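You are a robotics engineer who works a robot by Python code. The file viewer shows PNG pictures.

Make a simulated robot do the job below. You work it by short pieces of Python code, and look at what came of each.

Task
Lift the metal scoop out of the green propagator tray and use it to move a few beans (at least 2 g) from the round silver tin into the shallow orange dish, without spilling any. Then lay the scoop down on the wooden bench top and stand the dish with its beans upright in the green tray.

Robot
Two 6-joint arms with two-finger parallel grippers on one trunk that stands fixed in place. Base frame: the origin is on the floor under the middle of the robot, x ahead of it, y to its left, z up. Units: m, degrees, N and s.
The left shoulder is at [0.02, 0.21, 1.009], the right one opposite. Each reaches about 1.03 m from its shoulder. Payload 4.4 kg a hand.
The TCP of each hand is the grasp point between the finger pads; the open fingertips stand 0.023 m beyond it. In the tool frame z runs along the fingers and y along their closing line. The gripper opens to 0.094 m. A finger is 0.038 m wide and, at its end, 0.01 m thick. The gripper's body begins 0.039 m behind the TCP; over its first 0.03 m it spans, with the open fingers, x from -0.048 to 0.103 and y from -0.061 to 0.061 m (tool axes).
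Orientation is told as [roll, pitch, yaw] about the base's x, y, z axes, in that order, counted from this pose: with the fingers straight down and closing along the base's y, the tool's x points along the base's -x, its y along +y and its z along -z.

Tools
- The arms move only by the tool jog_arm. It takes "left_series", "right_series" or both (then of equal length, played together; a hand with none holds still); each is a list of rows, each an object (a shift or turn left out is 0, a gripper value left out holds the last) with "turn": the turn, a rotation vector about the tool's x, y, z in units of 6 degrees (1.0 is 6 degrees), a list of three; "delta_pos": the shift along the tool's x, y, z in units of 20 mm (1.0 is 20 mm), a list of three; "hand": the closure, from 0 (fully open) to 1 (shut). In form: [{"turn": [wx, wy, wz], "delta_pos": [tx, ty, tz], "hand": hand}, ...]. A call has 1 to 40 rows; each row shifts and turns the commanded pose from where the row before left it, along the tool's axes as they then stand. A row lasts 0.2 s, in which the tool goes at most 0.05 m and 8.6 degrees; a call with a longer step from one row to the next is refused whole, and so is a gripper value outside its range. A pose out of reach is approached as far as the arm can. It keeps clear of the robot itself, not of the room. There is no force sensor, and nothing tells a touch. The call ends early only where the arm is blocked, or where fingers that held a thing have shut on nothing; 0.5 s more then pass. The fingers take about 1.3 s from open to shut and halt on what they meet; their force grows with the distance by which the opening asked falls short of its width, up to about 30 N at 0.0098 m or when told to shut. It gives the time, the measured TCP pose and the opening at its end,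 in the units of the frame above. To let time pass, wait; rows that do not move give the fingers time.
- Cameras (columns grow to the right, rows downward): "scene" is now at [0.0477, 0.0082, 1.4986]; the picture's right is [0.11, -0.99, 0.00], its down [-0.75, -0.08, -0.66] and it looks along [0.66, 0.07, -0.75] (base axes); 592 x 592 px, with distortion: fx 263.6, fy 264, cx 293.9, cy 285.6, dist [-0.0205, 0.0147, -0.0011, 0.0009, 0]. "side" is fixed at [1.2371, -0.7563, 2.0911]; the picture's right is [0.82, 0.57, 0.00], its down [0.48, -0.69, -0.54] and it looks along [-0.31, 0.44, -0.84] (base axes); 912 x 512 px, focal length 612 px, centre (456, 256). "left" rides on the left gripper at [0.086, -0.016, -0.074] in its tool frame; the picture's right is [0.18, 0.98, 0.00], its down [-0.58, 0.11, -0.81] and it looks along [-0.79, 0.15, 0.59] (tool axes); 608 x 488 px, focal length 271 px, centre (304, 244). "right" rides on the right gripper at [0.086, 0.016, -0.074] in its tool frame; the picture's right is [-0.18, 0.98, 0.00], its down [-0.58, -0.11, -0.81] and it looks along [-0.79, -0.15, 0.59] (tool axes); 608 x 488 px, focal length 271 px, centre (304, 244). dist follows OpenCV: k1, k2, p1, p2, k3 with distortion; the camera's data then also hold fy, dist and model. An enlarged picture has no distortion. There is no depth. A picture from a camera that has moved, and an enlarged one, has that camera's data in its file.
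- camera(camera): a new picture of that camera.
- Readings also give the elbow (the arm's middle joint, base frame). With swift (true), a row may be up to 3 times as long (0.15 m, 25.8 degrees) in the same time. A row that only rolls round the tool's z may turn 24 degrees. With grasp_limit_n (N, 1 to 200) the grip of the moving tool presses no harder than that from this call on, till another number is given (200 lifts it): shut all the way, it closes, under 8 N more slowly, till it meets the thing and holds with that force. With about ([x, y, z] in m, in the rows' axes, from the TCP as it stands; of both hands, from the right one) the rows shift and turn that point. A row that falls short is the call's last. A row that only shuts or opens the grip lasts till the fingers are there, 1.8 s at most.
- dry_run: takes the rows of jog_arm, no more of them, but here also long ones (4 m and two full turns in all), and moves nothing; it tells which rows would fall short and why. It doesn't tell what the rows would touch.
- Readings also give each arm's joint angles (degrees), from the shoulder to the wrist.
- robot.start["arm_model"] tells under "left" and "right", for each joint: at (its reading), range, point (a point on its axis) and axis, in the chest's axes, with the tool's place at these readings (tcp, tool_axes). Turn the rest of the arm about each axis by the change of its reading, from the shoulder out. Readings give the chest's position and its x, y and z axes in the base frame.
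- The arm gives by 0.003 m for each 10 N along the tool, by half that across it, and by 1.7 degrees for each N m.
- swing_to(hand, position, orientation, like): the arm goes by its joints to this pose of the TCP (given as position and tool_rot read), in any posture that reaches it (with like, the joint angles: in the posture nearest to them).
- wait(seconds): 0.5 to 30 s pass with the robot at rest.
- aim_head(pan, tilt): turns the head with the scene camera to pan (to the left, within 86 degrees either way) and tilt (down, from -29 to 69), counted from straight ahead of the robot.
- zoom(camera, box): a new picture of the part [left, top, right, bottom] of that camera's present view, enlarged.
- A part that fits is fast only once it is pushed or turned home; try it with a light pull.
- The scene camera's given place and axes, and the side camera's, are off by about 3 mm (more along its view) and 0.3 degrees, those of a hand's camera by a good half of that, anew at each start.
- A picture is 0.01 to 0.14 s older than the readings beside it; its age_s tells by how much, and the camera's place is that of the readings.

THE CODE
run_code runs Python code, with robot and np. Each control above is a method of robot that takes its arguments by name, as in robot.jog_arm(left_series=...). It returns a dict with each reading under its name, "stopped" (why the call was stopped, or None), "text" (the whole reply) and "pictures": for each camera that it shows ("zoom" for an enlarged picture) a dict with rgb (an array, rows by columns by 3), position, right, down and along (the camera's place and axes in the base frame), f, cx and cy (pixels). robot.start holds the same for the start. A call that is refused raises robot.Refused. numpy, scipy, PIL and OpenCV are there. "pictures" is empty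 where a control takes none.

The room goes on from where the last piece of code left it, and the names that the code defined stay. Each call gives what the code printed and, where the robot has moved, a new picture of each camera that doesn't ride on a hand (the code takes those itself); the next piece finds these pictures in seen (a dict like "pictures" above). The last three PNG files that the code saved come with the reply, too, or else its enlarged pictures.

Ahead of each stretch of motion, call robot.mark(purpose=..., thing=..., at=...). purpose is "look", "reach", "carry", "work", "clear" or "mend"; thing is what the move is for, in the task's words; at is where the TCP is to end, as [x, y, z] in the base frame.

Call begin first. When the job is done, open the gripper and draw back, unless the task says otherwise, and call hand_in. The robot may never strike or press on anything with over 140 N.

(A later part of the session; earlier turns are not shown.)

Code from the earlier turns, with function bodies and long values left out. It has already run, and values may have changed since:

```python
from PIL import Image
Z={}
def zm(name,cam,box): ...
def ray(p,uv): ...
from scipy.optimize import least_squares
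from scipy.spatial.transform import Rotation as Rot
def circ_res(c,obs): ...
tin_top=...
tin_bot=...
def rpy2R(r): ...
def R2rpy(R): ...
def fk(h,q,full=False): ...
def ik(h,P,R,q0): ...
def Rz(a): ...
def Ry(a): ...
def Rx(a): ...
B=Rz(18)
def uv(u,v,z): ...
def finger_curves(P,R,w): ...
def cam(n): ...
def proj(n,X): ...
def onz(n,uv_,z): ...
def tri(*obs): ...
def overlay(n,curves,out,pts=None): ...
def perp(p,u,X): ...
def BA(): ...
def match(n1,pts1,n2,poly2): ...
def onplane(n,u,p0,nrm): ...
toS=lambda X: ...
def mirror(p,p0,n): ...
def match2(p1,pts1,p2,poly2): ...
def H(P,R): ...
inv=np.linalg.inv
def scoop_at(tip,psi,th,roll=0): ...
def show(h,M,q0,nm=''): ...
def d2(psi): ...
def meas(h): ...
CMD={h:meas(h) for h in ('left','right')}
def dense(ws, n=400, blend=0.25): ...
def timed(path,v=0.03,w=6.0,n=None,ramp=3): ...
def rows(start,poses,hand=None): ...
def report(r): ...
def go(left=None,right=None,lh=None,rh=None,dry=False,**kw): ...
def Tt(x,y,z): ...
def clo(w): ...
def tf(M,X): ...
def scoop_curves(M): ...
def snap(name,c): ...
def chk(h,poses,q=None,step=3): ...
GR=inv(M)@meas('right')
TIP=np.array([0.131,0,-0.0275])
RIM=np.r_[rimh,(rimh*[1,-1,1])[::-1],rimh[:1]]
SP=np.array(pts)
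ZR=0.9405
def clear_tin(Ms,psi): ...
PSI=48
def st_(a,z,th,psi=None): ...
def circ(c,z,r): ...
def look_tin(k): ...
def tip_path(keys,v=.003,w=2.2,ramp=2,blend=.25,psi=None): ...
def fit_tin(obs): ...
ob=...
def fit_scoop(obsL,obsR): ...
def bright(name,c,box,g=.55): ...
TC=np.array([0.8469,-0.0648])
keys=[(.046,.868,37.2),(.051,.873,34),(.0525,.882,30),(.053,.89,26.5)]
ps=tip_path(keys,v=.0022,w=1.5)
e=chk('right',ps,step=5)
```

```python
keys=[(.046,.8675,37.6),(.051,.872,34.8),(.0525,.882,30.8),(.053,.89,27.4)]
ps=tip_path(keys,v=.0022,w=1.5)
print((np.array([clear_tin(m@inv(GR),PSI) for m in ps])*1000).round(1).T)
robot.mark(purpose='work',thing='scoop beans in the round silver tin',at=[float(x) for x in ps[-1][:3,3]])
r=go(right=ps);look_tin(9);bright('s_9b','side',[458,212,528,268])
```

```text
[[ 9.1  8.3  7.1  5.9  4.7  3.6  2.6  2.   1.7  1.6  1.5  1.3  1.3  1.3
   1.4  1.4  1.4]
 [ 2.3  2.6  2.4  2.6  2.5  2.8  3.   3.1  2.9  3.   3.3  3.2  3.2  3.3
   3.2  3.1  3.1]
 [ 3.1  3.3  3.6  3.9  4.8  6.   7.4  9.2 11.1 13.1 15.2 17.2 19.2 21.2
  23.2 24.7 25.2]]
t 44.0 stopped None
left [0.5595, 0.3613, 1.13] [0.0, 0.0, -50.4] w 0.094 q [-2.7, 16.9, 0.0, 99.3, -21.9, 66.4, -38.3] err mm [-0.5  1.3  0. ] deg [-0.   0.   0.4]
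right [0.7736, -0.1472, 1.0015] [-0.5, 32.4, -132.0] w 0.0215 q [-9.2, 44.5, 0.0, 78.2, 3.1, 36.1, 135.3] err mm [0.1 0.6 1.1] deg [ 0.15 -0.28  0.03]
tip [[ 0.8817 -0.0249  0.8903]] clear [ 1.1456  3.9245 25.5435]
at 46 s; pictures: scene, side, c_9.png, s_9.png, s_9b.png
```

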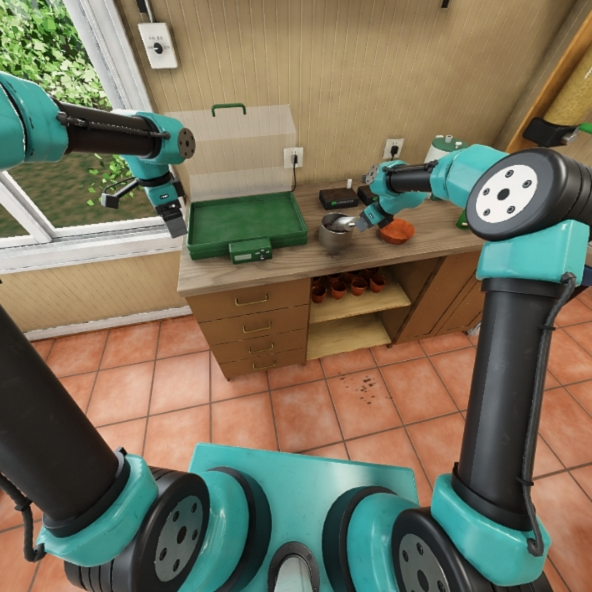

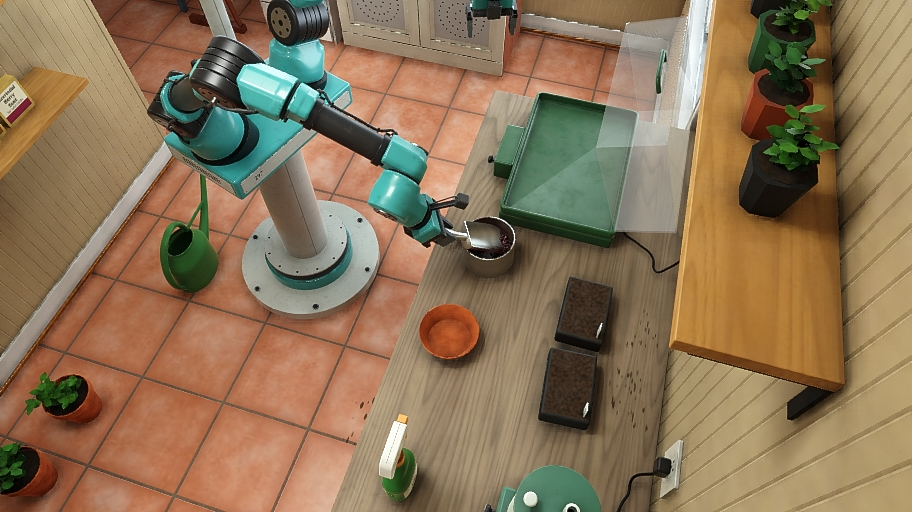

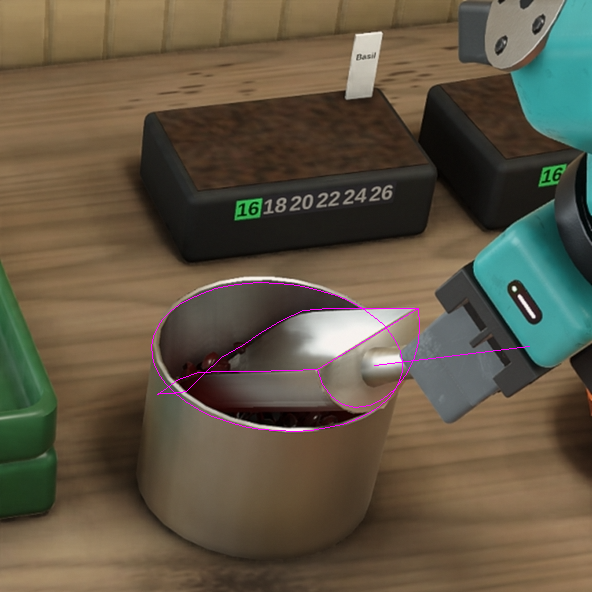

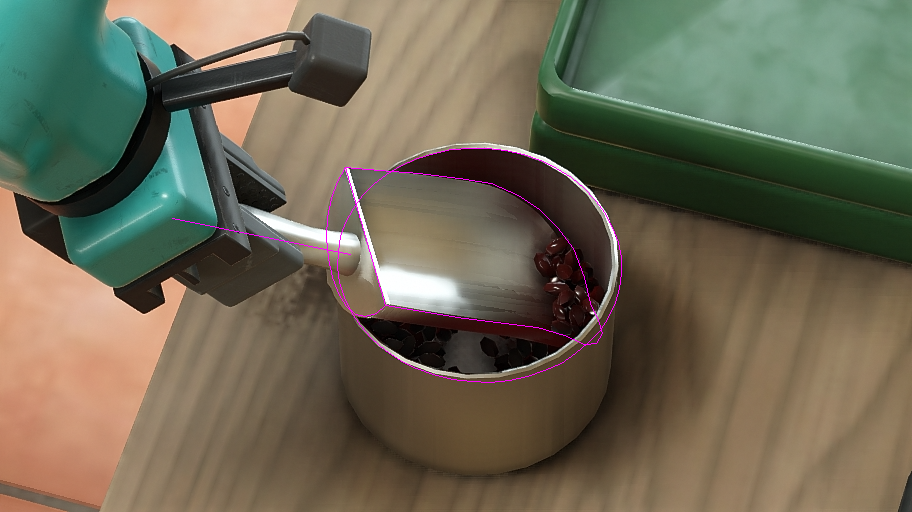

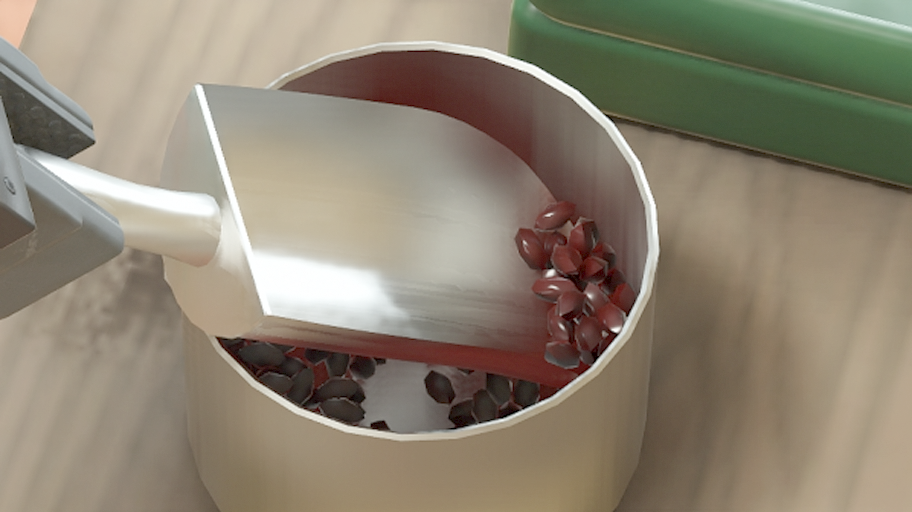

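```python
zm('c_9b','scene',[312,205,362,255]);zm('s_9c','side',[440,208,540,288])
Image.fromarray(Z['r_9']['rgb']).save('r9.png')
```

```text
at 51 s; pictures: c_9b.png, s_9c.png, r9.png
```

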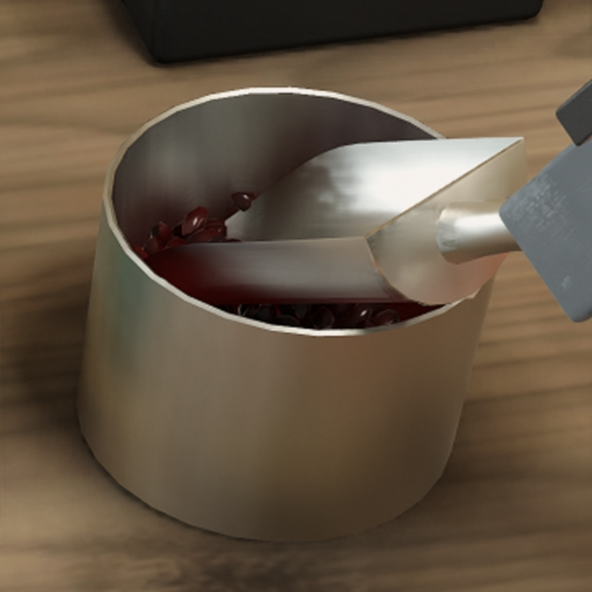

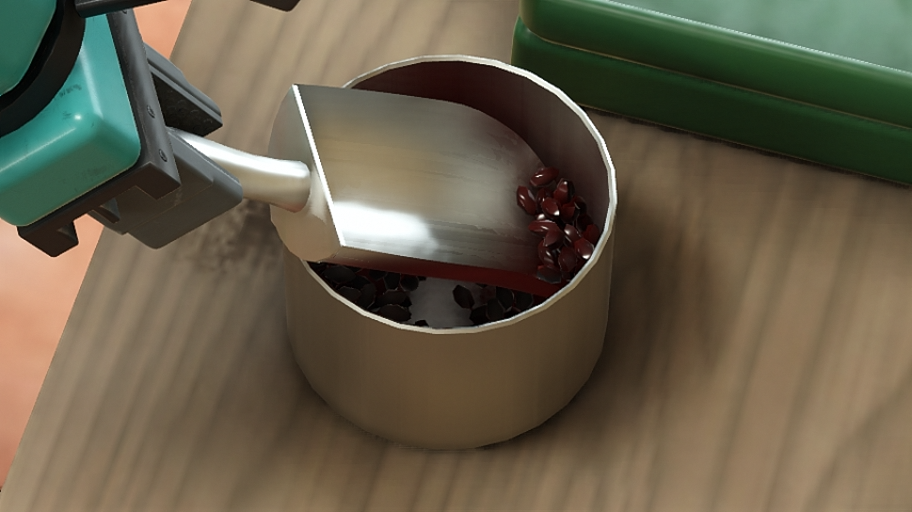

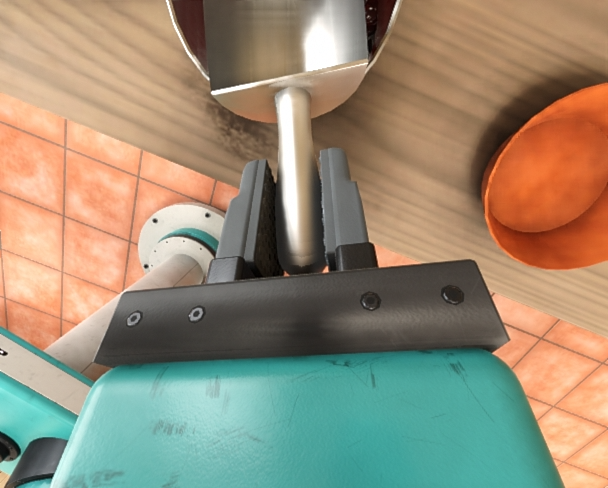

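```python
def fit_tin3(top,bot):
    def f(x):
        n=np.array([x[3],x[4],1.]);n/=np.linalg.norm(n);r=[]
        for obs,c in ((top,x[:3]),(bot,x[:3]-n*.0792)):
            for nm,us in obs:
                for u in us: r.append(np.linalg.norm(onplane(nm,u,c,n)-c)-.0598)
        return r
    s=least_squares(f,[*TC,ZR,0,0]);print('top centre',s.x[:3],'tilt deg',np.degrees(s.x[3:]),np.abs(s.fun).max());return s.x
fit_tin3(tin_top[:2],tin_bot)
x=fit_tin3([('c_9b',[(104,190),(118,152),(160,112),(220,91),(285,87),(350,95),(400,113),(440,137),(110,228),(140,268),(200,308),(270,331),(340,336),(400,329),(450,309)]),
 ('s_9c',[(345,85),(385,63),(440,54),(495,60),(550,85),(595,127),(615,175),(615,215),(597,260),(560,298),(500,328),(440,334),(385,324),(340,299),(308,265)])],
 [('c_9b',[(80,425),(105,470),(155,508),(220,534),(290,543),(360,532),(420,502),(448,465)]),('s_9c',[(296,360),(325,402),(375,435),(440,450),(510,440),(570,402),(598,357)])])
fit_scoop([('s_9c',(293,85)),('c_9b',(366,237))],[('s_9c',(343,247)),('c_9b',(522,138))])
print(clear_tin(meas('right')@inv(GR),PSI))
```

```text
top centre [ 0.8415 -0.0719  0.9408] tilt deg [-0.0013  0.2625] 0.001165161114146905
top centre [ 0.8452 -0.065   0.9427] tilt deg [-1.6905 -1.7495] 0.0014392747789541
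plate mid seen-meas [ 0.3237  0.7406 -0.6165] seen-cmd [0.1991 1.3049 0.1576] [0.0001, 0.0001] [0.0003, 0.0003]
[0.0011 0.0039 0.0255]
at 51 s; pictures: none, as the robot has not moved
```

```python
keys=[(.0515,.8925,28.4),(.052,.900,25.5),(.053,.912,20)]
ps=tip_path(keys,v=.0022,w=1.2)
print(len(ps),(np.array([clear_tin(m@inv(GR),PSI) for m in ps])*1000).round(1).T);e=chk('right',ps,step=5);assert e<1e-3
robot.mark(purpose='work',thing='lift the beans with the scoop',at=[float(x) for x in ps[-1][:3,3]])
r=go(right=ps);look_tin(10);bright('s_10b','side',[458,212,528,268])
```

```text
13 [[ 1.6  2.2  2.6  2.6  2.6  2.6  2.6  2.7  2.7  2.7  2.7  2.7  2.7]
 [ 3.8  5.6  6.8  7.1  7.3  7.6  7.7  7.8  7.8  7.8  7.9  8.   8.1]
 [25.7 27.1 29.  31.  32.9 34.9 36.8 38.7 40.7 42.6 44.5 46.  46.5]]
0 [ 0.774 -0.148  1.001] [ -9.  44.   0.  78.   3.  36. 135.] 0.0
5 [ 0.771 -0.151  1.005] [ -9.  44.   0.  79.   6.  35. 132.] 0.0
10 [ 0.766 -0.156  1.001] [ -7.  43.   0.  81.  14.  31. 124.] 0.0
12 [ 0.765 -0.157  1.   ] [ -7.  42.   0.  81.  16.  31. 122.] 0.0
max joint step 1.7835623475841373
t 53.9 stopped None
left [0.5595, 0.3613, 1.13] [-0.1, 0.1, -50.4] w 0.094 q [-2.7, 16.9, 0.0, 99.3, -21.9, 66.4, -38.3] err mm [-0.5  1.3  0. ] deg [0.1 0.1 0.4]
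right [0.7644, -0.1577, 1.0007] [-0.3, 40.3, -132.0] w 0.0214 q [-6.9, 42.3, 0.0, 81.5, 16.3, 30.2, 121.8] err mm [-0.5 -0.4  0.3] deg [-0.05  0.22  0.03]
tip [[ 0.8822 -0.0257  0.9129]] clear [ 2.9574  8.4635 47.3744]
at 54 s; pictures: scene, side, c_10.png, s_10.png, s_10b.png
```

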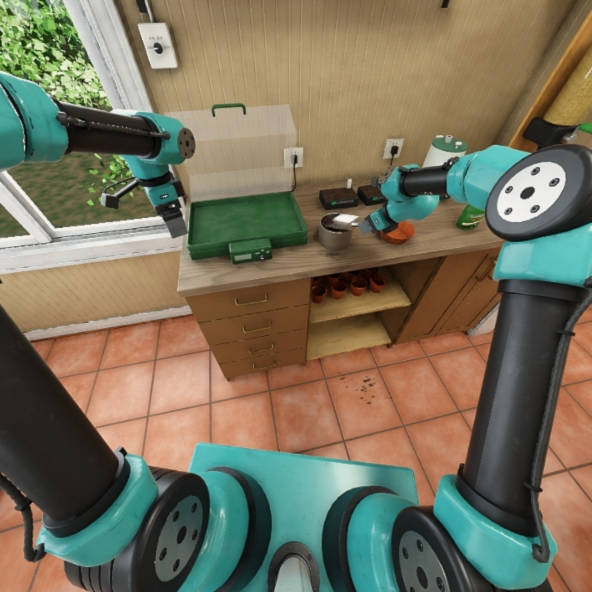

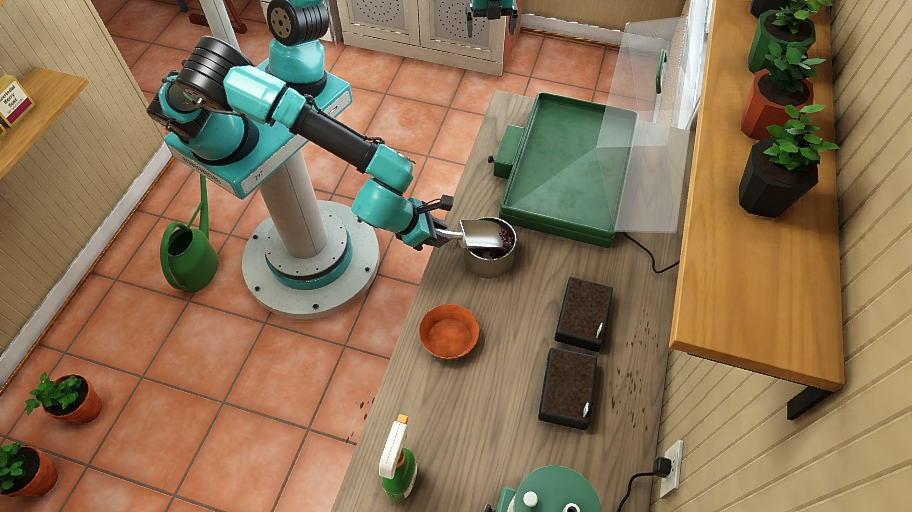

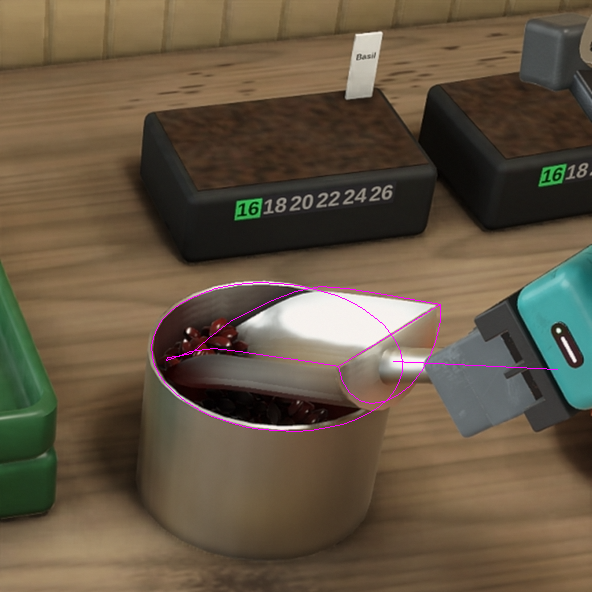

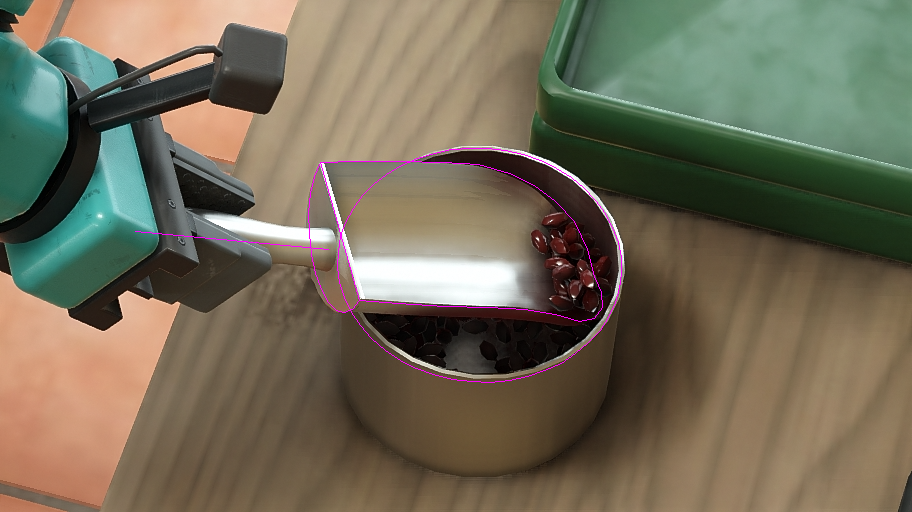

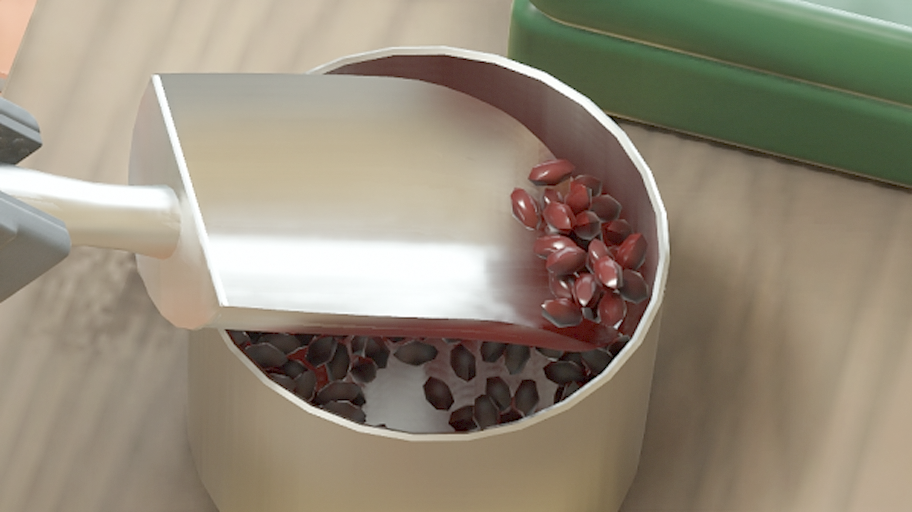

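```python
keys=[(.0545,.925,13),(.044,.931,10.8),(.028,.946,3),(.018,.966,-9)]
ps=tip_path(keys,v=.0032,w=1.6)
print(len(ps),(np.array([clear_tin(m@inv(GR),PSI) for m in ps])*1000).round(1).T);e=chk('right',ps,step=5);assert e<1e-3
robot.mark(purpose='work',thing='lift the beans with the scoop',at=[float(x) for x in ps[-1][:3,3]])
r=go(right=ps);look_tin(11);bright('s_11b','side',[440,205,528,268],.7)
```

```text
25 [[ 2.6  2.6  2.6  2.5  2.5  4.3  6.7  9.2 11.6 13.9 16.3 18.8 21.2 23.7
  26.3 28.7 30.7 32.4 33.6 35.4 36.7 38.5 40.  41.6 41.9]
 [ 8.   7.9  7.7  7.5  7.3  7.1  6.9  6.7  6.6  6.4  6.2  6.1  6.1  6.2
   6.4  6.6  6.8  7.2  7.5  7.8  8.2  8.7  9.1  9.5  9.7]
 [47.1 49.2 51.9 54.6 57.3 59.4 61.  62.4 63.9 65.6 67.4 69.3 71.1 73.
  74.8 76.7 78.9 81.1 83.4 83.3 82.3 81.4 80.4 79.8 79.5]]
0 [ 0.765 -0.158  1.   ] [ -7.  42.   0.  81.  17.  30. 121.] 0.0
5 [ 0.758 -0.165  0.991] [ -4.  42.   0.  83.  33.  28. 105.] 0.0
10 [ 0.747 -0.177  0.987] [-1. 41.  0. 84. 43. 28. 93.] 0.0
15 [ 0.737 -0.189  0.979] [ 2. 40.  0. 86. 58. 30. 77.] 0.0
20 [ 0.73  -0.196  0.966] [ 7. 42.  0. 88. 75. 35. 58.] 0.0
24 [ 0.728 -0.199  0.958] [ 9. 43.  0. 89. 83. 39. 50.] 0.0
max joint step 3.92038844983189
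t 59.6 stopped None
left [0.5596, 0.3613, 1.1299] [0.0, 0.0, -50.4] w 0.094 q [-2.7, 16.9, 0.0, 99.3, -21.9, 66.4, -38.3] err mm [-0.4  1.3 -0.1] deg [-0.   0.   0.4]
right [0.7275, -0.1985, 0.9558] [-0.8, 69.0, -132.4] w 0.0214 q [8.8, 42.8, 0.0, 88.6, 82.7, 38.8, 49.6] err mm [-0.2  0.2 -1.9] deg [ 0.08 -0.08  0.17]
tip [[ 0.8588 -0.0512  0.9638]] clear [40.3129  7.5876 77.5276]
at 60 s; pictures: scene, side, c_11.png, s_11.png, s_11b.png
```

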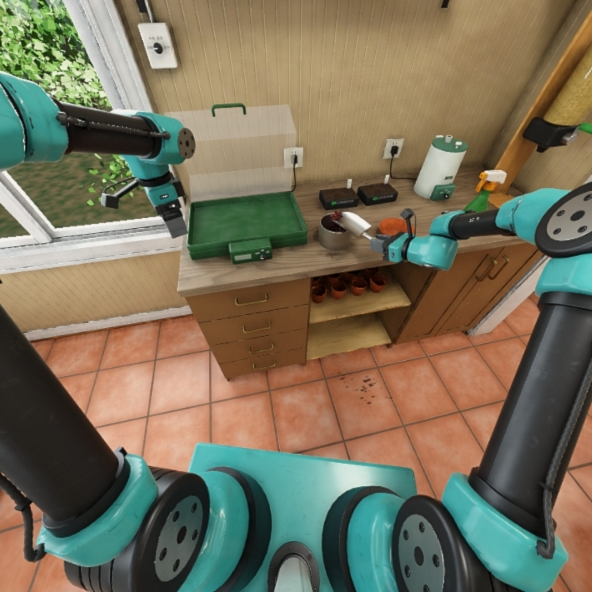

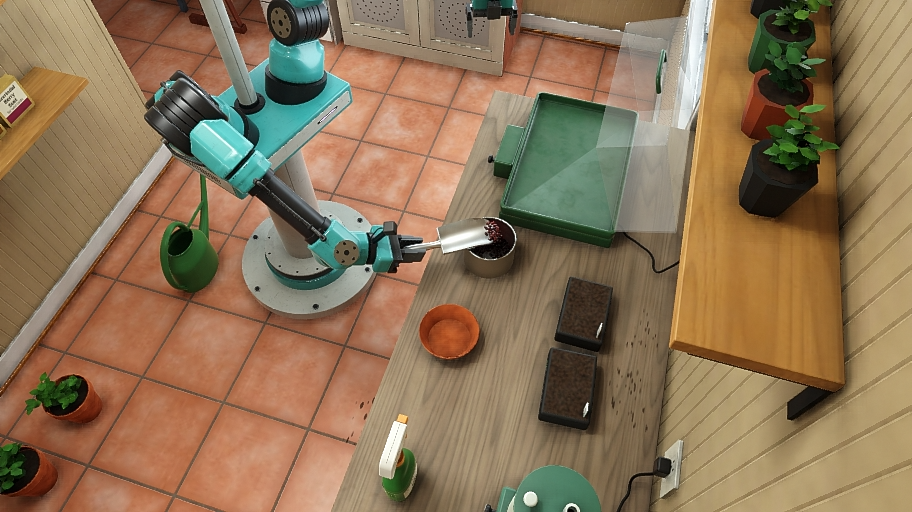

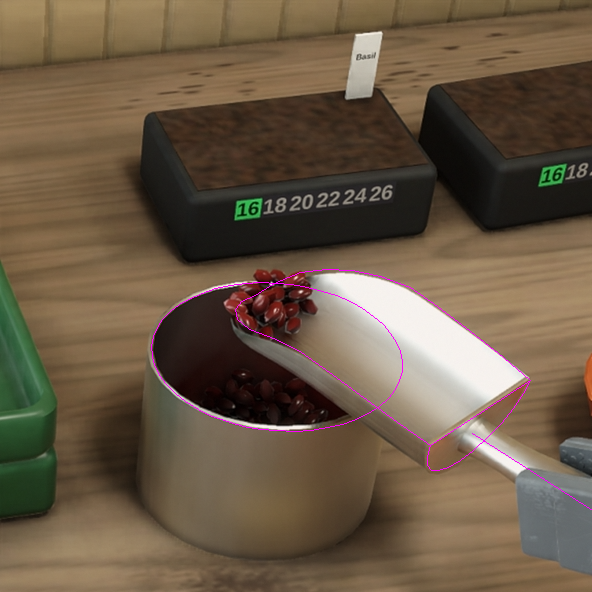

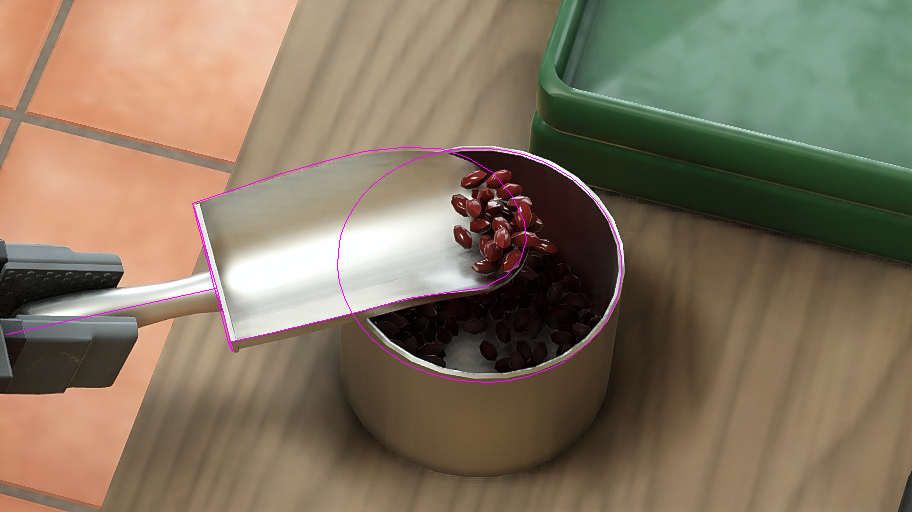

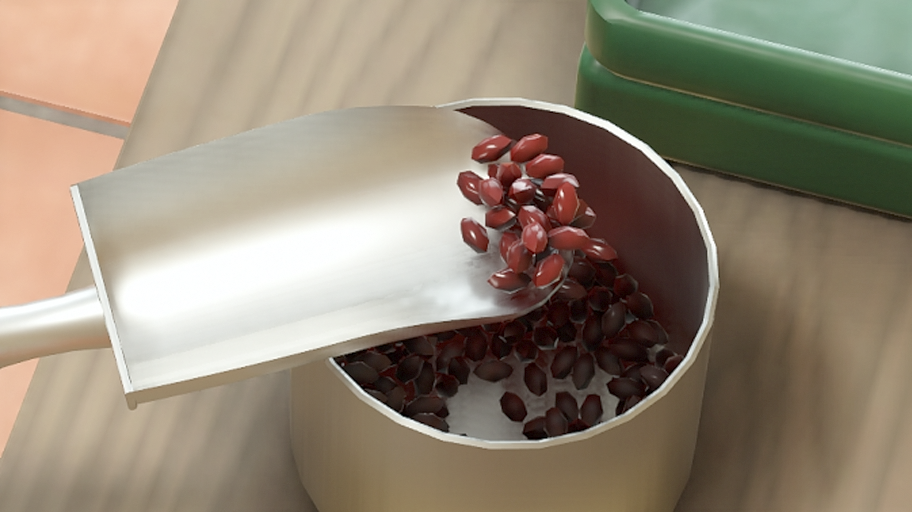

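```python
keys=[(.010,.998,-27)]
ps=tip_path(keys,v=.005,w=2.2)
print(len(ps),(np.array([clear_tin(m@inv(GR),PSI) for m in ps])*1000).round(1).T);e=chk('right',ps,step=5);assert e<1e-3
robot.mark(purpose='work',thing='settle the beans in the scoop',at=[float(x) for x in ps[-1][:3,3]])
r=go(right=ps);look_tin(12);bright('s_12b','side',[430,205,528,275],.7)
```

```text
11 [[42.5 44.1 46.5 48.7 51.6 54.2 57.1 60.1 63.3 65.1 66.1]
 [ 9.9 10.5 11.3 12.2 12.9 13.7 14.4 15.1 15.7 16.1 16.2]
 [79.3 76.5 72.5 68.5 64.6 60.8 57.  53.3 49.7 47.  46.2]]
0 [ 0.728 -0.199  0.957] [ 9. 43.  0. 89. 83. 39. 49.] 0.0
5 [ 0.728 -0.199  0.941] [12. 46.  0. 89. 94. 49. 36.] 0.0
10 [ 0.73  -0.196  0.929] [ 14.  50.   0.  89. 101.  57.  29.] 0.0
max joint step 2.9337818550907855
t 62.3 stopped None
left [0.5596, 0.3613, 1.13] [0.0, -0.1, -50.3] w 0.094 q [-2.7, 16.9, 0.0, 99.3, -21.9, 66.4, -38.3] err mm [-0.4  1.3  0. ] deg [ 0.  -0.1  0.3]
right [0.7294, -0.1961, 0.9282] [0.5, 87.1, -131.2] w 0.0214 q [14.2, 49.8, 0.0, 88.9, 100.9, 57.1, 29.0] err mm [-1.1 -0.5 -0.9] deg [-0.05  0.02 -0.01]
tip [[ 0.8526 -0.058   0.9971]] clear [66.4336 15.9266 45.2333]
at 63 s; pictures: scene, side, c_12.png, s_12.png, s_12b.png
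```

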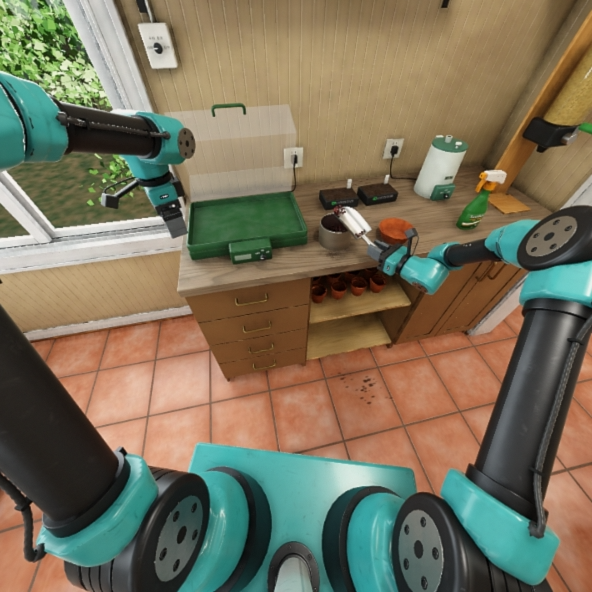

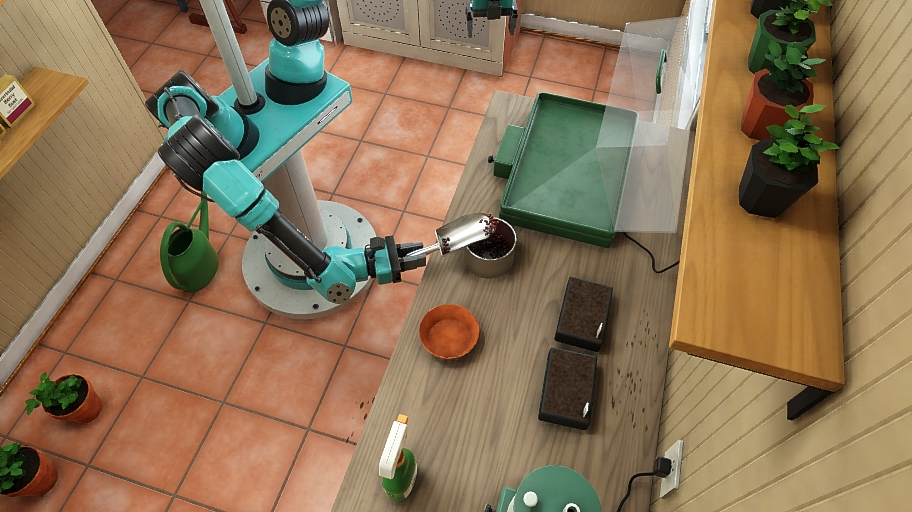

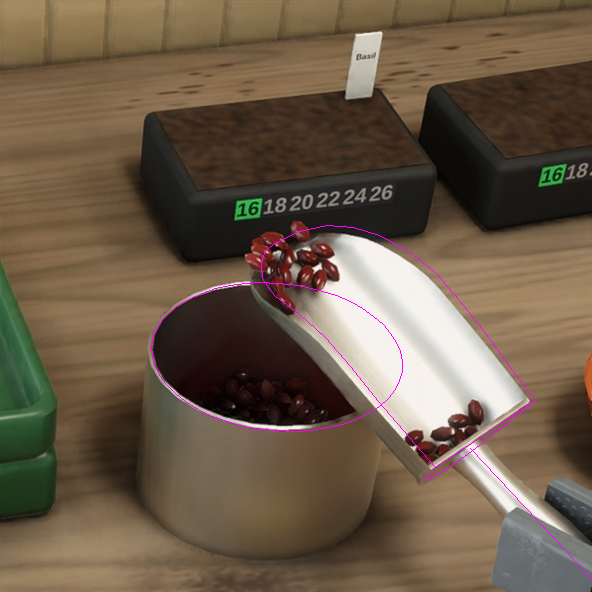

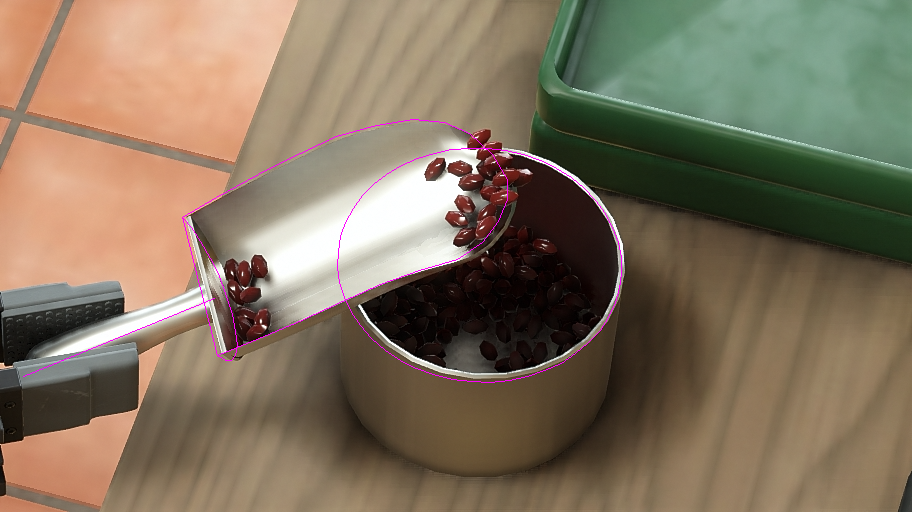

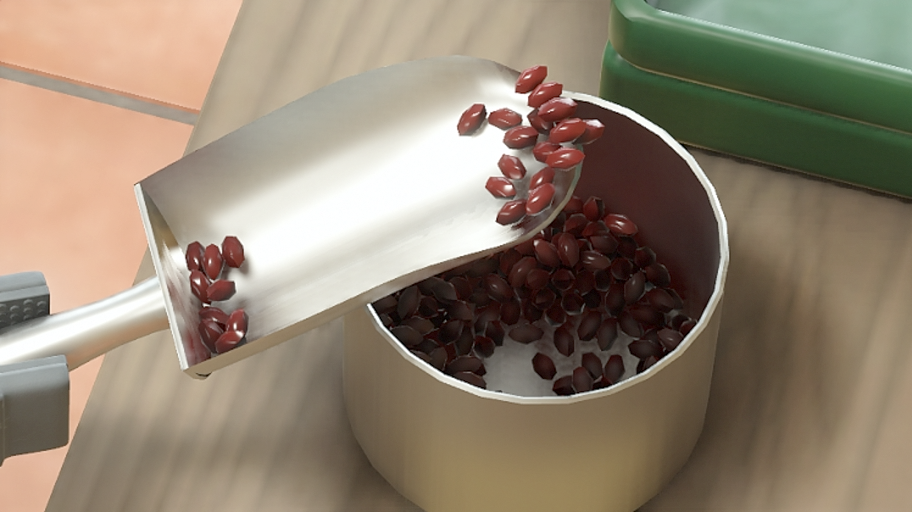

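```python
Ms=meas('right')@inv(GR)
fit_scoop([('s_12b',(136,184)),('c_12',(420,479))],[('s_12b',(184,371)),('c_12',(527,401))])
bright('s_12c','side',[465,205,515,240],.8);bright('c_12c','scene',[327,198,357,228],.8)
Image.fromarray(Z['r_12']['rgb']).save('r12.png')
```

```text
plate mid seen-meas [ 0.0596  4.2033 -3.9335] seen-cmd [-0.9939  3.6801 -4.8588] [0.0002, 0.0002] [0.0003, 0.0003]
at 63 s; pictures: s_12c.png, c_12c.png, r12.png
```

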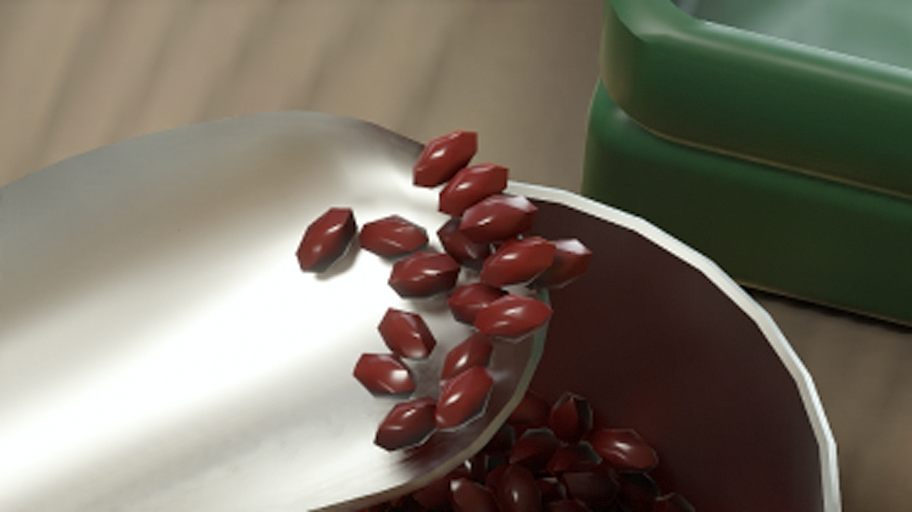

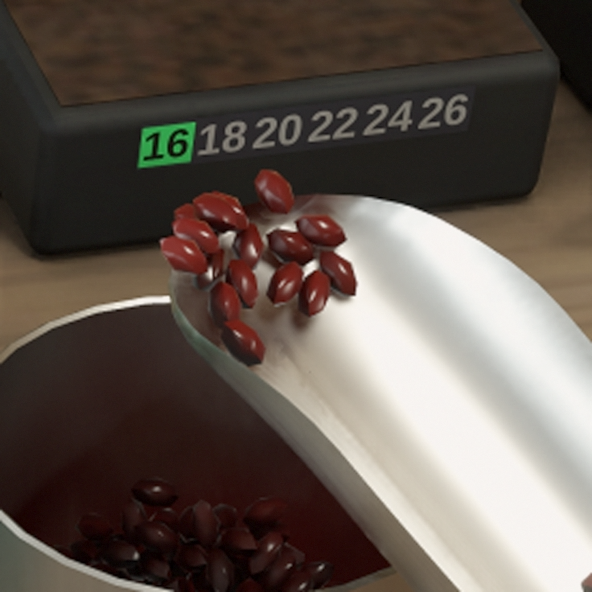

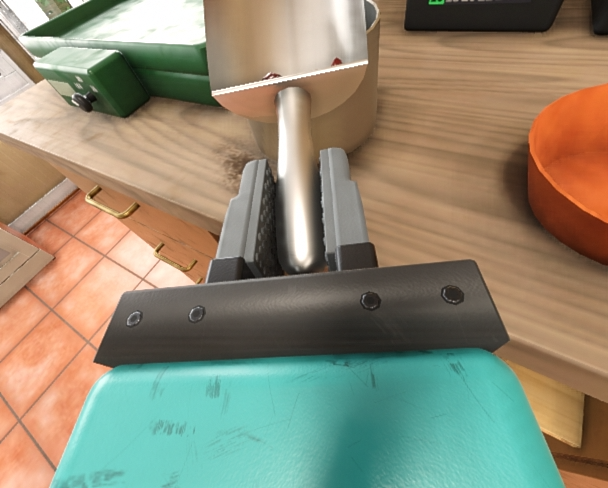

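```python
def polydist(q,poly):
    a=poly[:-1];b=poly[1:];ab=b-a;t=np.clip(((q-a)*ab).sum(1)/((ab*ab).sum(1)+1e-9),0,1);return np.linalg.norm(a+t[:,None]*ab-q,axis=1).min()
def fit_pose(M0,corners,edges):
    def mk(x): return M0@H(x[:3],Rot.from_rotvec(x[3:]).as_matrix())
    def f(x):
        Mx=mk(x);r=list(x/[.05,.05,.05,.3,.3,.3]*.001)
        for n,X,u in corners:
            s=np.linalg.norm(Mx[:3,3]-Z[n]['position'])/Z[n]['f'];r+=list((proj(n,tf(Mx,X))[0]-u)*s)
        for n,us in edges:
            s=np.linalg.norm(Mx[:3,3]-Z[n]['position'])/Z[n]['f'];poly=proj(n,tf(Mx,RIM));r+=[polydist(np.array(u,float),poly)*s for u in us]
        return r
    s=least_squares(f,np.zeros(6),x_scale=[.001]*3+[.01]*3);print('d',s.x[:3]*1000,np.degrees(s.x[3:]),np.abs(s.fun).max());return mk(s.x)
CL=[0,.0354,0];CR=[0,-.0354,0]
Mf=fit_pose(Ms,[('s_12b',CL,(136,184)),('c_12',CL,(420,479)),('s_12b',CR,(184,371)),('c_12',CR,(527,401))],
 [('s_12b',[(250,127),(350,80),(420,59),(470,56),(280,318),(400,273),(480,251),(540,229),(570,192)]),('c_12c',[(340,195),(400,205),(480,243),(560,312),(175,300),(215,345),(270,383),(340,470)])])
print('tip',tf(Mf,TIP),tf(Ms,TIP))
for a,b in [((445,158),(274,191)),((513,316),(184,254)),((518,262),(196,235)),((498,218),(218,208)),((565,262),(188,215)),((445,158),(184,254)),((474,188),(196,235)),((513,316),(274,191)),((518,262),(225,210)),((565,262),(218,208)),((498,218),(196,235)),((326,240),(243,341))]:
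    X,e=tri(('s_12c',a),('c_12c',b));print(a,b,tf(inv(Mf),X),e)
```

```text
d [ 1.2989  2.9409 -4.1688] [-2.0665  0.6138 -0.6981] 0.002798310359050996
tip [[ 0.8546 -0.0552  0.9926]] [[ 0.8526 -0.058   0.9971]]
(445, 158) (274, 191) [[0.1256 0.006  0.0003]] [0.0036, 0.0036]
(513, 316) (184, 254) [[ 0.1272  0.0028 -0.0352]] [0.0041, 0.0041]
(518, 262) (196, 235) [[ 0.1297  0.0048 -0.0271]] [0.0013, 0.0013]
(498, 218) (218, 208) [[ 0.1302  0.0052 -0.0161]] [0.0001, 0.0001]
(565, 262) (188, 215) [[ 0.1357  0.0019 -0.0286]] [0.0007, 0.0007]
(445, 158) (184, 254) [[ 0.1249  0.0202 -0.0166]] [0.0002, 0.0002]
(474, 188) (196, 235) [[ 0.1277  0.0134 -0.0176]] [0.0002, 0.0002]
(513, 316) (274, 191) [[ 0.1278 -0.0114 -0.0176]] [0.0001, 0.0001]
(518, 262) (225, 210) [[ 0.1303 -0.0002 -0.0208]] [0.0004, 0.0004]
(565, 262) (218, 208) [[ 0.1345 -0.0018 -0.0246]] [0.0015, 0.0015]
(498, 218) (196, 235) [[ 0.1289  0.0096 -0.0219]] [0.0003, 0.0003]
(326, 240) (243, 341) [[ 0.1024  0.0187 -0.0207]] [0.0003, 0.0003]
at 63 s; pictures: none, as the robot has not moved
```

```python
keys=[(.002,1.02,-37)]
ps=tip_path(keys,v=.005,w=1.8)
print(len(ps),(np.array([clear_tin(m@inv(GR),PSI) for m in ps])*1000).round(1).T, B.T@ps[-1][:3,3]);e=chk('right',ps,step=5);assert e<1e-3
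robot.mark(purpose='work',thing='settle the beans in the scoop',at=[float(x) for x in ps[-1][:3,3]])
r=go(right=ps);look_tin(13);bright('s_13b','side',[430,195,528,275],.7)
```

```text
8 [[67.2 70.  73.4 77.8 81.5 86.1 89.3 90.8]
 [16.6 17.6 18.8 20.  21.1 22.2 22.9 23.1]
 [45.6 44.  42.  40.  38.1 36.3 35.1 34.7]] [ 0.6401 -0.4084  0.92  ]
0 [ 0.731 -0.195  0.929] [ 14.  50.   0.  89. 101.  57.  29.] 0.0
5 [ 0.734 -0.192  0.921] [ 15.  54.   0.  87. 105.  66.  25.] 0.0
7 [ 0.735 -0.191  0.92 ] [ 15.  54.   0.  87. 106.  67.  24.] 0.0
max joint step 1.7398106599794119
t 64.6 stopped None
left [0.5595, 0.3614, 1.13] [0.0, -0.1, -50.3] w 0.094 q [-2.7, 16.9, 0.0, 99.3, -21.9, 66.4, -38.3] err mm [-0.5  1.4  0. ] deg [ 0.  -0.1  0.3]
right [0.7335, -0.1898, 0.9198] [-179.8, 83.0, 48.4] w 0.0215 q [15.3, 54.3, 0.0, 87.2, 106.3, 67.5, 23.8] err mm [-1.5  0.8 -0.2] deg [-0.15 -0.08  0.08]
tip [[ 0.8473 -0.0628  1.0195]] clear [90.7142 23.0354 34.4349]
at 66 s; pictures: scene, side, c_13.png, s_13.png, s_13b.png
```

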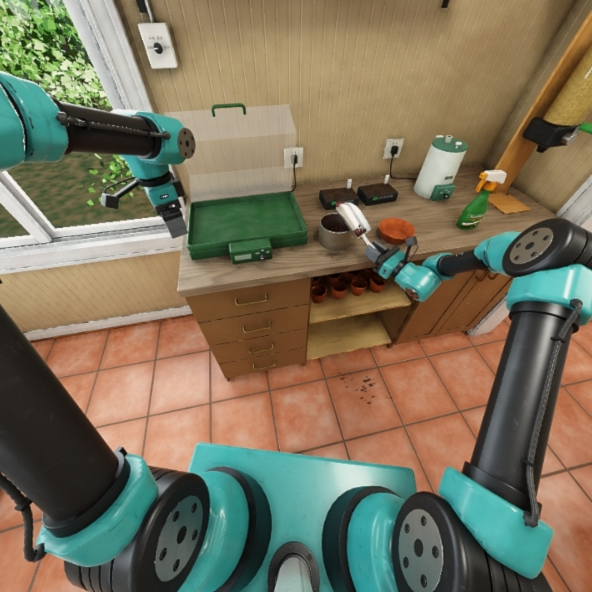

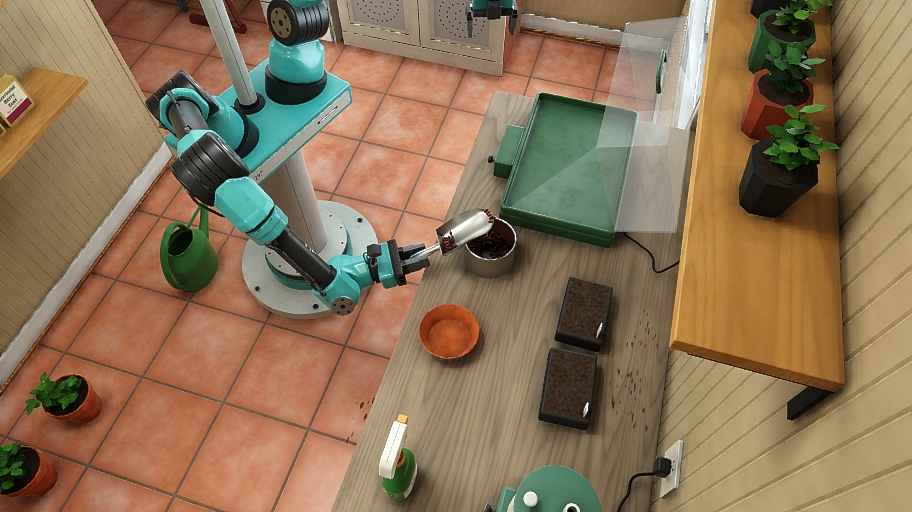

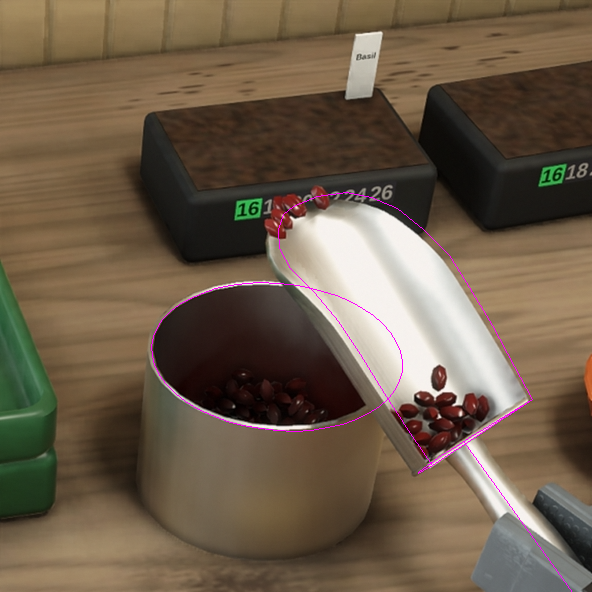

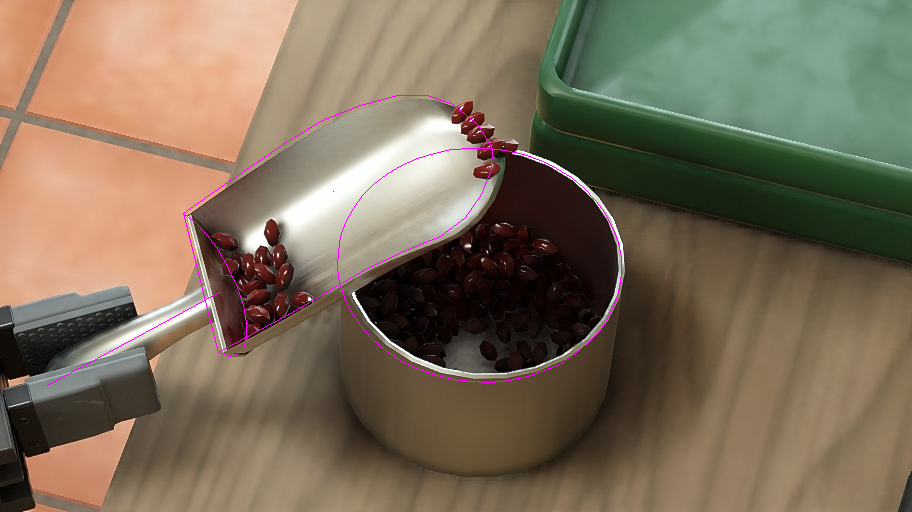

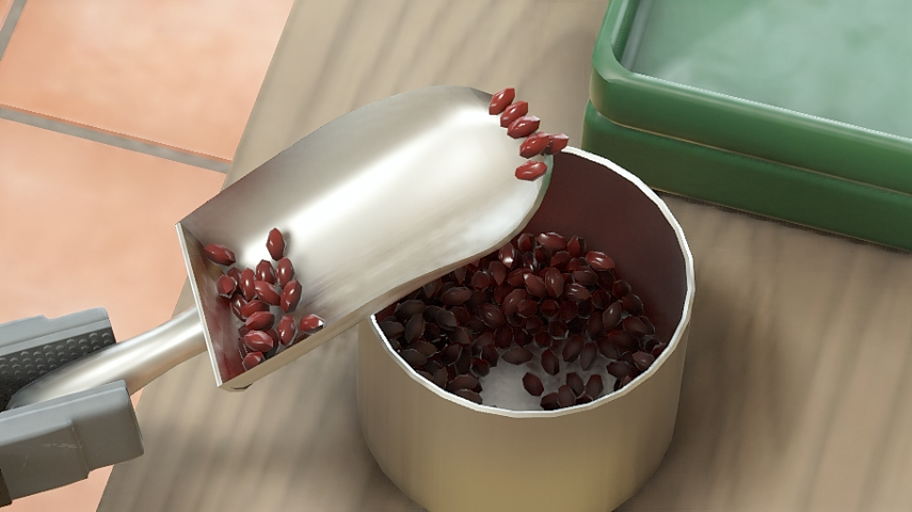

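```python
DC=np.array([0.8942,-0.2905]);DZ=0.901;DF=0.8645
wall=np.array([(0,DF),(.046,DF),(.0635,DZ),(.066,DZ),(.049,.861),(.5,.861)])
def clear_dish(Ms):
    X=tf(Ms,SP);q=np.c_[np.linalg.norm(X[:,:2]-DC,axis=1),X[:,2]];out=[]
    for a,b in zip(wall[:-1],wall[1:]):
        t=np.clip((q-a)@(b-a)/((b-a)@(b-a)),0,1);out.append(np.linalg.norm(a+t[:,None]*(b-a)-q,axis=1).min())
    return min(out)
PD=35
def sd(a,z,th,psi=PD): return scoop_at([*(DC+a*d2(psi)),z],psi,th)
def tip_path2(Ms,**kw):
    blend=kw.pop('blend',.3)
    ws=[CMD['right']@inv(GR)@Tt(*TIP)]+[m@Tt(*TIP) for m in Ms]
    return [m@Tt(*-TIP)@GR for m in timed(dense(ws,blend=blend),**kw)]
mid=scoop_at([*(0.5*TC+0.5*DC),1.0],41,-24)
ps=tip_path2([mid,sd(-.003,.948,-17)],v=.014,w=2,ramp=5)
print(len(ps),[round(clear_dish(m@inv(GR))*1000) for m in ps],[round(clear_tin(m@inv(GR),PSI)[:2].min()*1000) for m in ps]);e=chk('right',ps,step=5)
q=np.array([10,45,0,75,20,45,110.])
for k in [(0,.92,0),(0,.901,15),(0,.888,24),(-.002,.88,32),(-.012,.88,42),(-.02,.881,52),(-.024,.883,62),(-.026,.883,68)]:
    print(k,round(clear_dish(sd(*k))*1000,1));show('right',sd(*k)@GR,q)
```

```text
23 [37, 38, 39, 41, 44, 46, 49, 51, 53, 55, 55, 54, 50, 46, 42, 38, 35, 31, 28, 26, 24, 23, 23] [24, 25, 28, 32, 37, 42, 47, 53, 57, 62, 67, 73, 81, 89, 97, 106, 116, 126, 136, 143, 149, 152, 153]
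0 [ 0.735 -0.192  0.92 ] [ 15.  54.   0.  87. 106.  67.  24.] 0.0
5 [ 0.732 -0.237  0.928] [ 18.  51.   0.  88. 103.  62.  28.] 0.0
10 [ 0.73  -0.299  0.935] [21. 47.  0. 87. 97. 56. 34.] 0.0
15 [ 0.731 -0.356  0.926] [24. 46.  0. 84. 93. 52. 39.] 0.0
20 [ 0.733 -0.4    0.914] [27. 46.  0. 81. 89. 50. 43.] 0.0
22 [ 0.733 -0.404  0.912] [27. 46.  0. 81. 88. 50. 43.] 0.0
max joint step 1.4399988077910635
(0, 0.92, 0) 15.4
 right [ 0.7341 -0.4039  0.9427] [  -0.   60. -145.] [21. 41.  0. 80. 64. 36. 69.] 0.0 elb [ 0.33 -0.43  1.28] wr [ 0.61 -0.49  1.03]
(0, 0.901, 15) 12.8
 right [ 0.7443 -0.3967  0.9737] [  -0.   45. -145.] [ 14.  39.   0.  79.  30.  33. 103.] 0.0 elb [ 0.33 -0.4   1.3 ] wr [ 0.64 -0.47  1.1 ]
(0, 0.888, 24) 10.3
 right [ 0.7555 -0.3888  0.9885] [  -0.   36. -145.] [ 10.  39.   0.  77.  12.  37. 122.] 0.0 elb [ 0.34 -0.38  1.31] wr [ 0.67 -0.45  1.13]
(-0.002, 0.88, 32) 11.2
 right [ 0.7667 -0.381   1.0032] [  -0.   28. -145.] [  7.  41.   0.  73.   0.  44. 134.] 0.0 elb [ 0.35 -0.36  1.3 ] wr [ 0.7  -0.43  1.16]
(-0.012, 0.88, 42) 15.1
 right [ 0.7779 -0.3731  1.0281] [  -0.   18. -145.] [  4.  44.   0.  65.  -9.  57. 142.] 0.0 elb [ 0.37 -0.34  1.29] wr [ 0.73 -0.41  1.2 ]
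(-0.02, 0.881, 52) 16.5
 right [ 0.7941 -0.3618  1.0496] [  -0.    8. -145.] [  1.  49.   0.  52. -16.  72. 147.] 0.0 elb [ 0.4  -0.31  1.26] wr [ 0.77 -0.38  1.22]
(-0.024, 0.883, 62) 18.5
 right [ 0.8161 -0.3464  1.0669] [  -0.   -2. -145.] [ -1.  63.   0.  23. -21.  96. 145.] 0.0 elb [ 0.45 -0.26  1.18] wr [ 0.82 -0.34  1.24]
(-0.026, 0.883, 68) 18.5
 right [ 0.8305 -0.3363  1.0734] [  -0.   -8. -145.] [ -3.  67.   0.  16. -25. 101. 144.] 0.0908 elb [ 0.47 -0.24  1.15] wr [ 0.83 -0.32  1.25]
at 66 s; pictures: none, as the robot has not moved
```

```python
robot.mark(purpose='carry',thing='beans in the scoop to the shallow orange dish',at=[float(x) for x in ps[-1][:3,3]])
r=go(right=ps)
def look_dish(k):
    Ms=meas('right')@inv(GR);cs=scoop_curves(Ms)+[circ(DC,DZ,.065)]
    print('tip',tf(Ms,TIP),'clear',clear_dish(Ms)*1000)
    snap(f'r_{k}','right');overlay(f'r_{k}',cs,'b.png')
    zm(f'c_{k}','scene',[365,190,455,280]);overlay(f'c_{k}',cs,f'c_{k}.png')
    zm(f's_{k}','side',[370,280,500,370]);overlay(f's_{k}',cs,f's_{k}.png')
look_dish(14)
```

```text
t 71.1 stopped None
left [0.5596, 0.3613, 1.13] [0.0, 0.0, -50.4] w 0.094 q [-2.7, 16.9, 0.0, 99.3, -21.9, 66.4, -38.3] err mm [-0.4  1.3  0. ] deg [-0.   0.   0.4]
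right [0.7325, -0.4036, 0.9109] [-0.8, 77.1, -145.2] w 0.0214 q [27.2, 46.4, 0.0, 80.7, 88.4, 50.1, 43.0] err mm [-0.7  0.9 -1.4] deg [0.26 0.02 0.07]
tip [[ 0.8906 -0.2908  0.9466]] clear 21.76451515680689
at 73 s; pictures: scene, side, b.png, c_14.png, s_14.png
```

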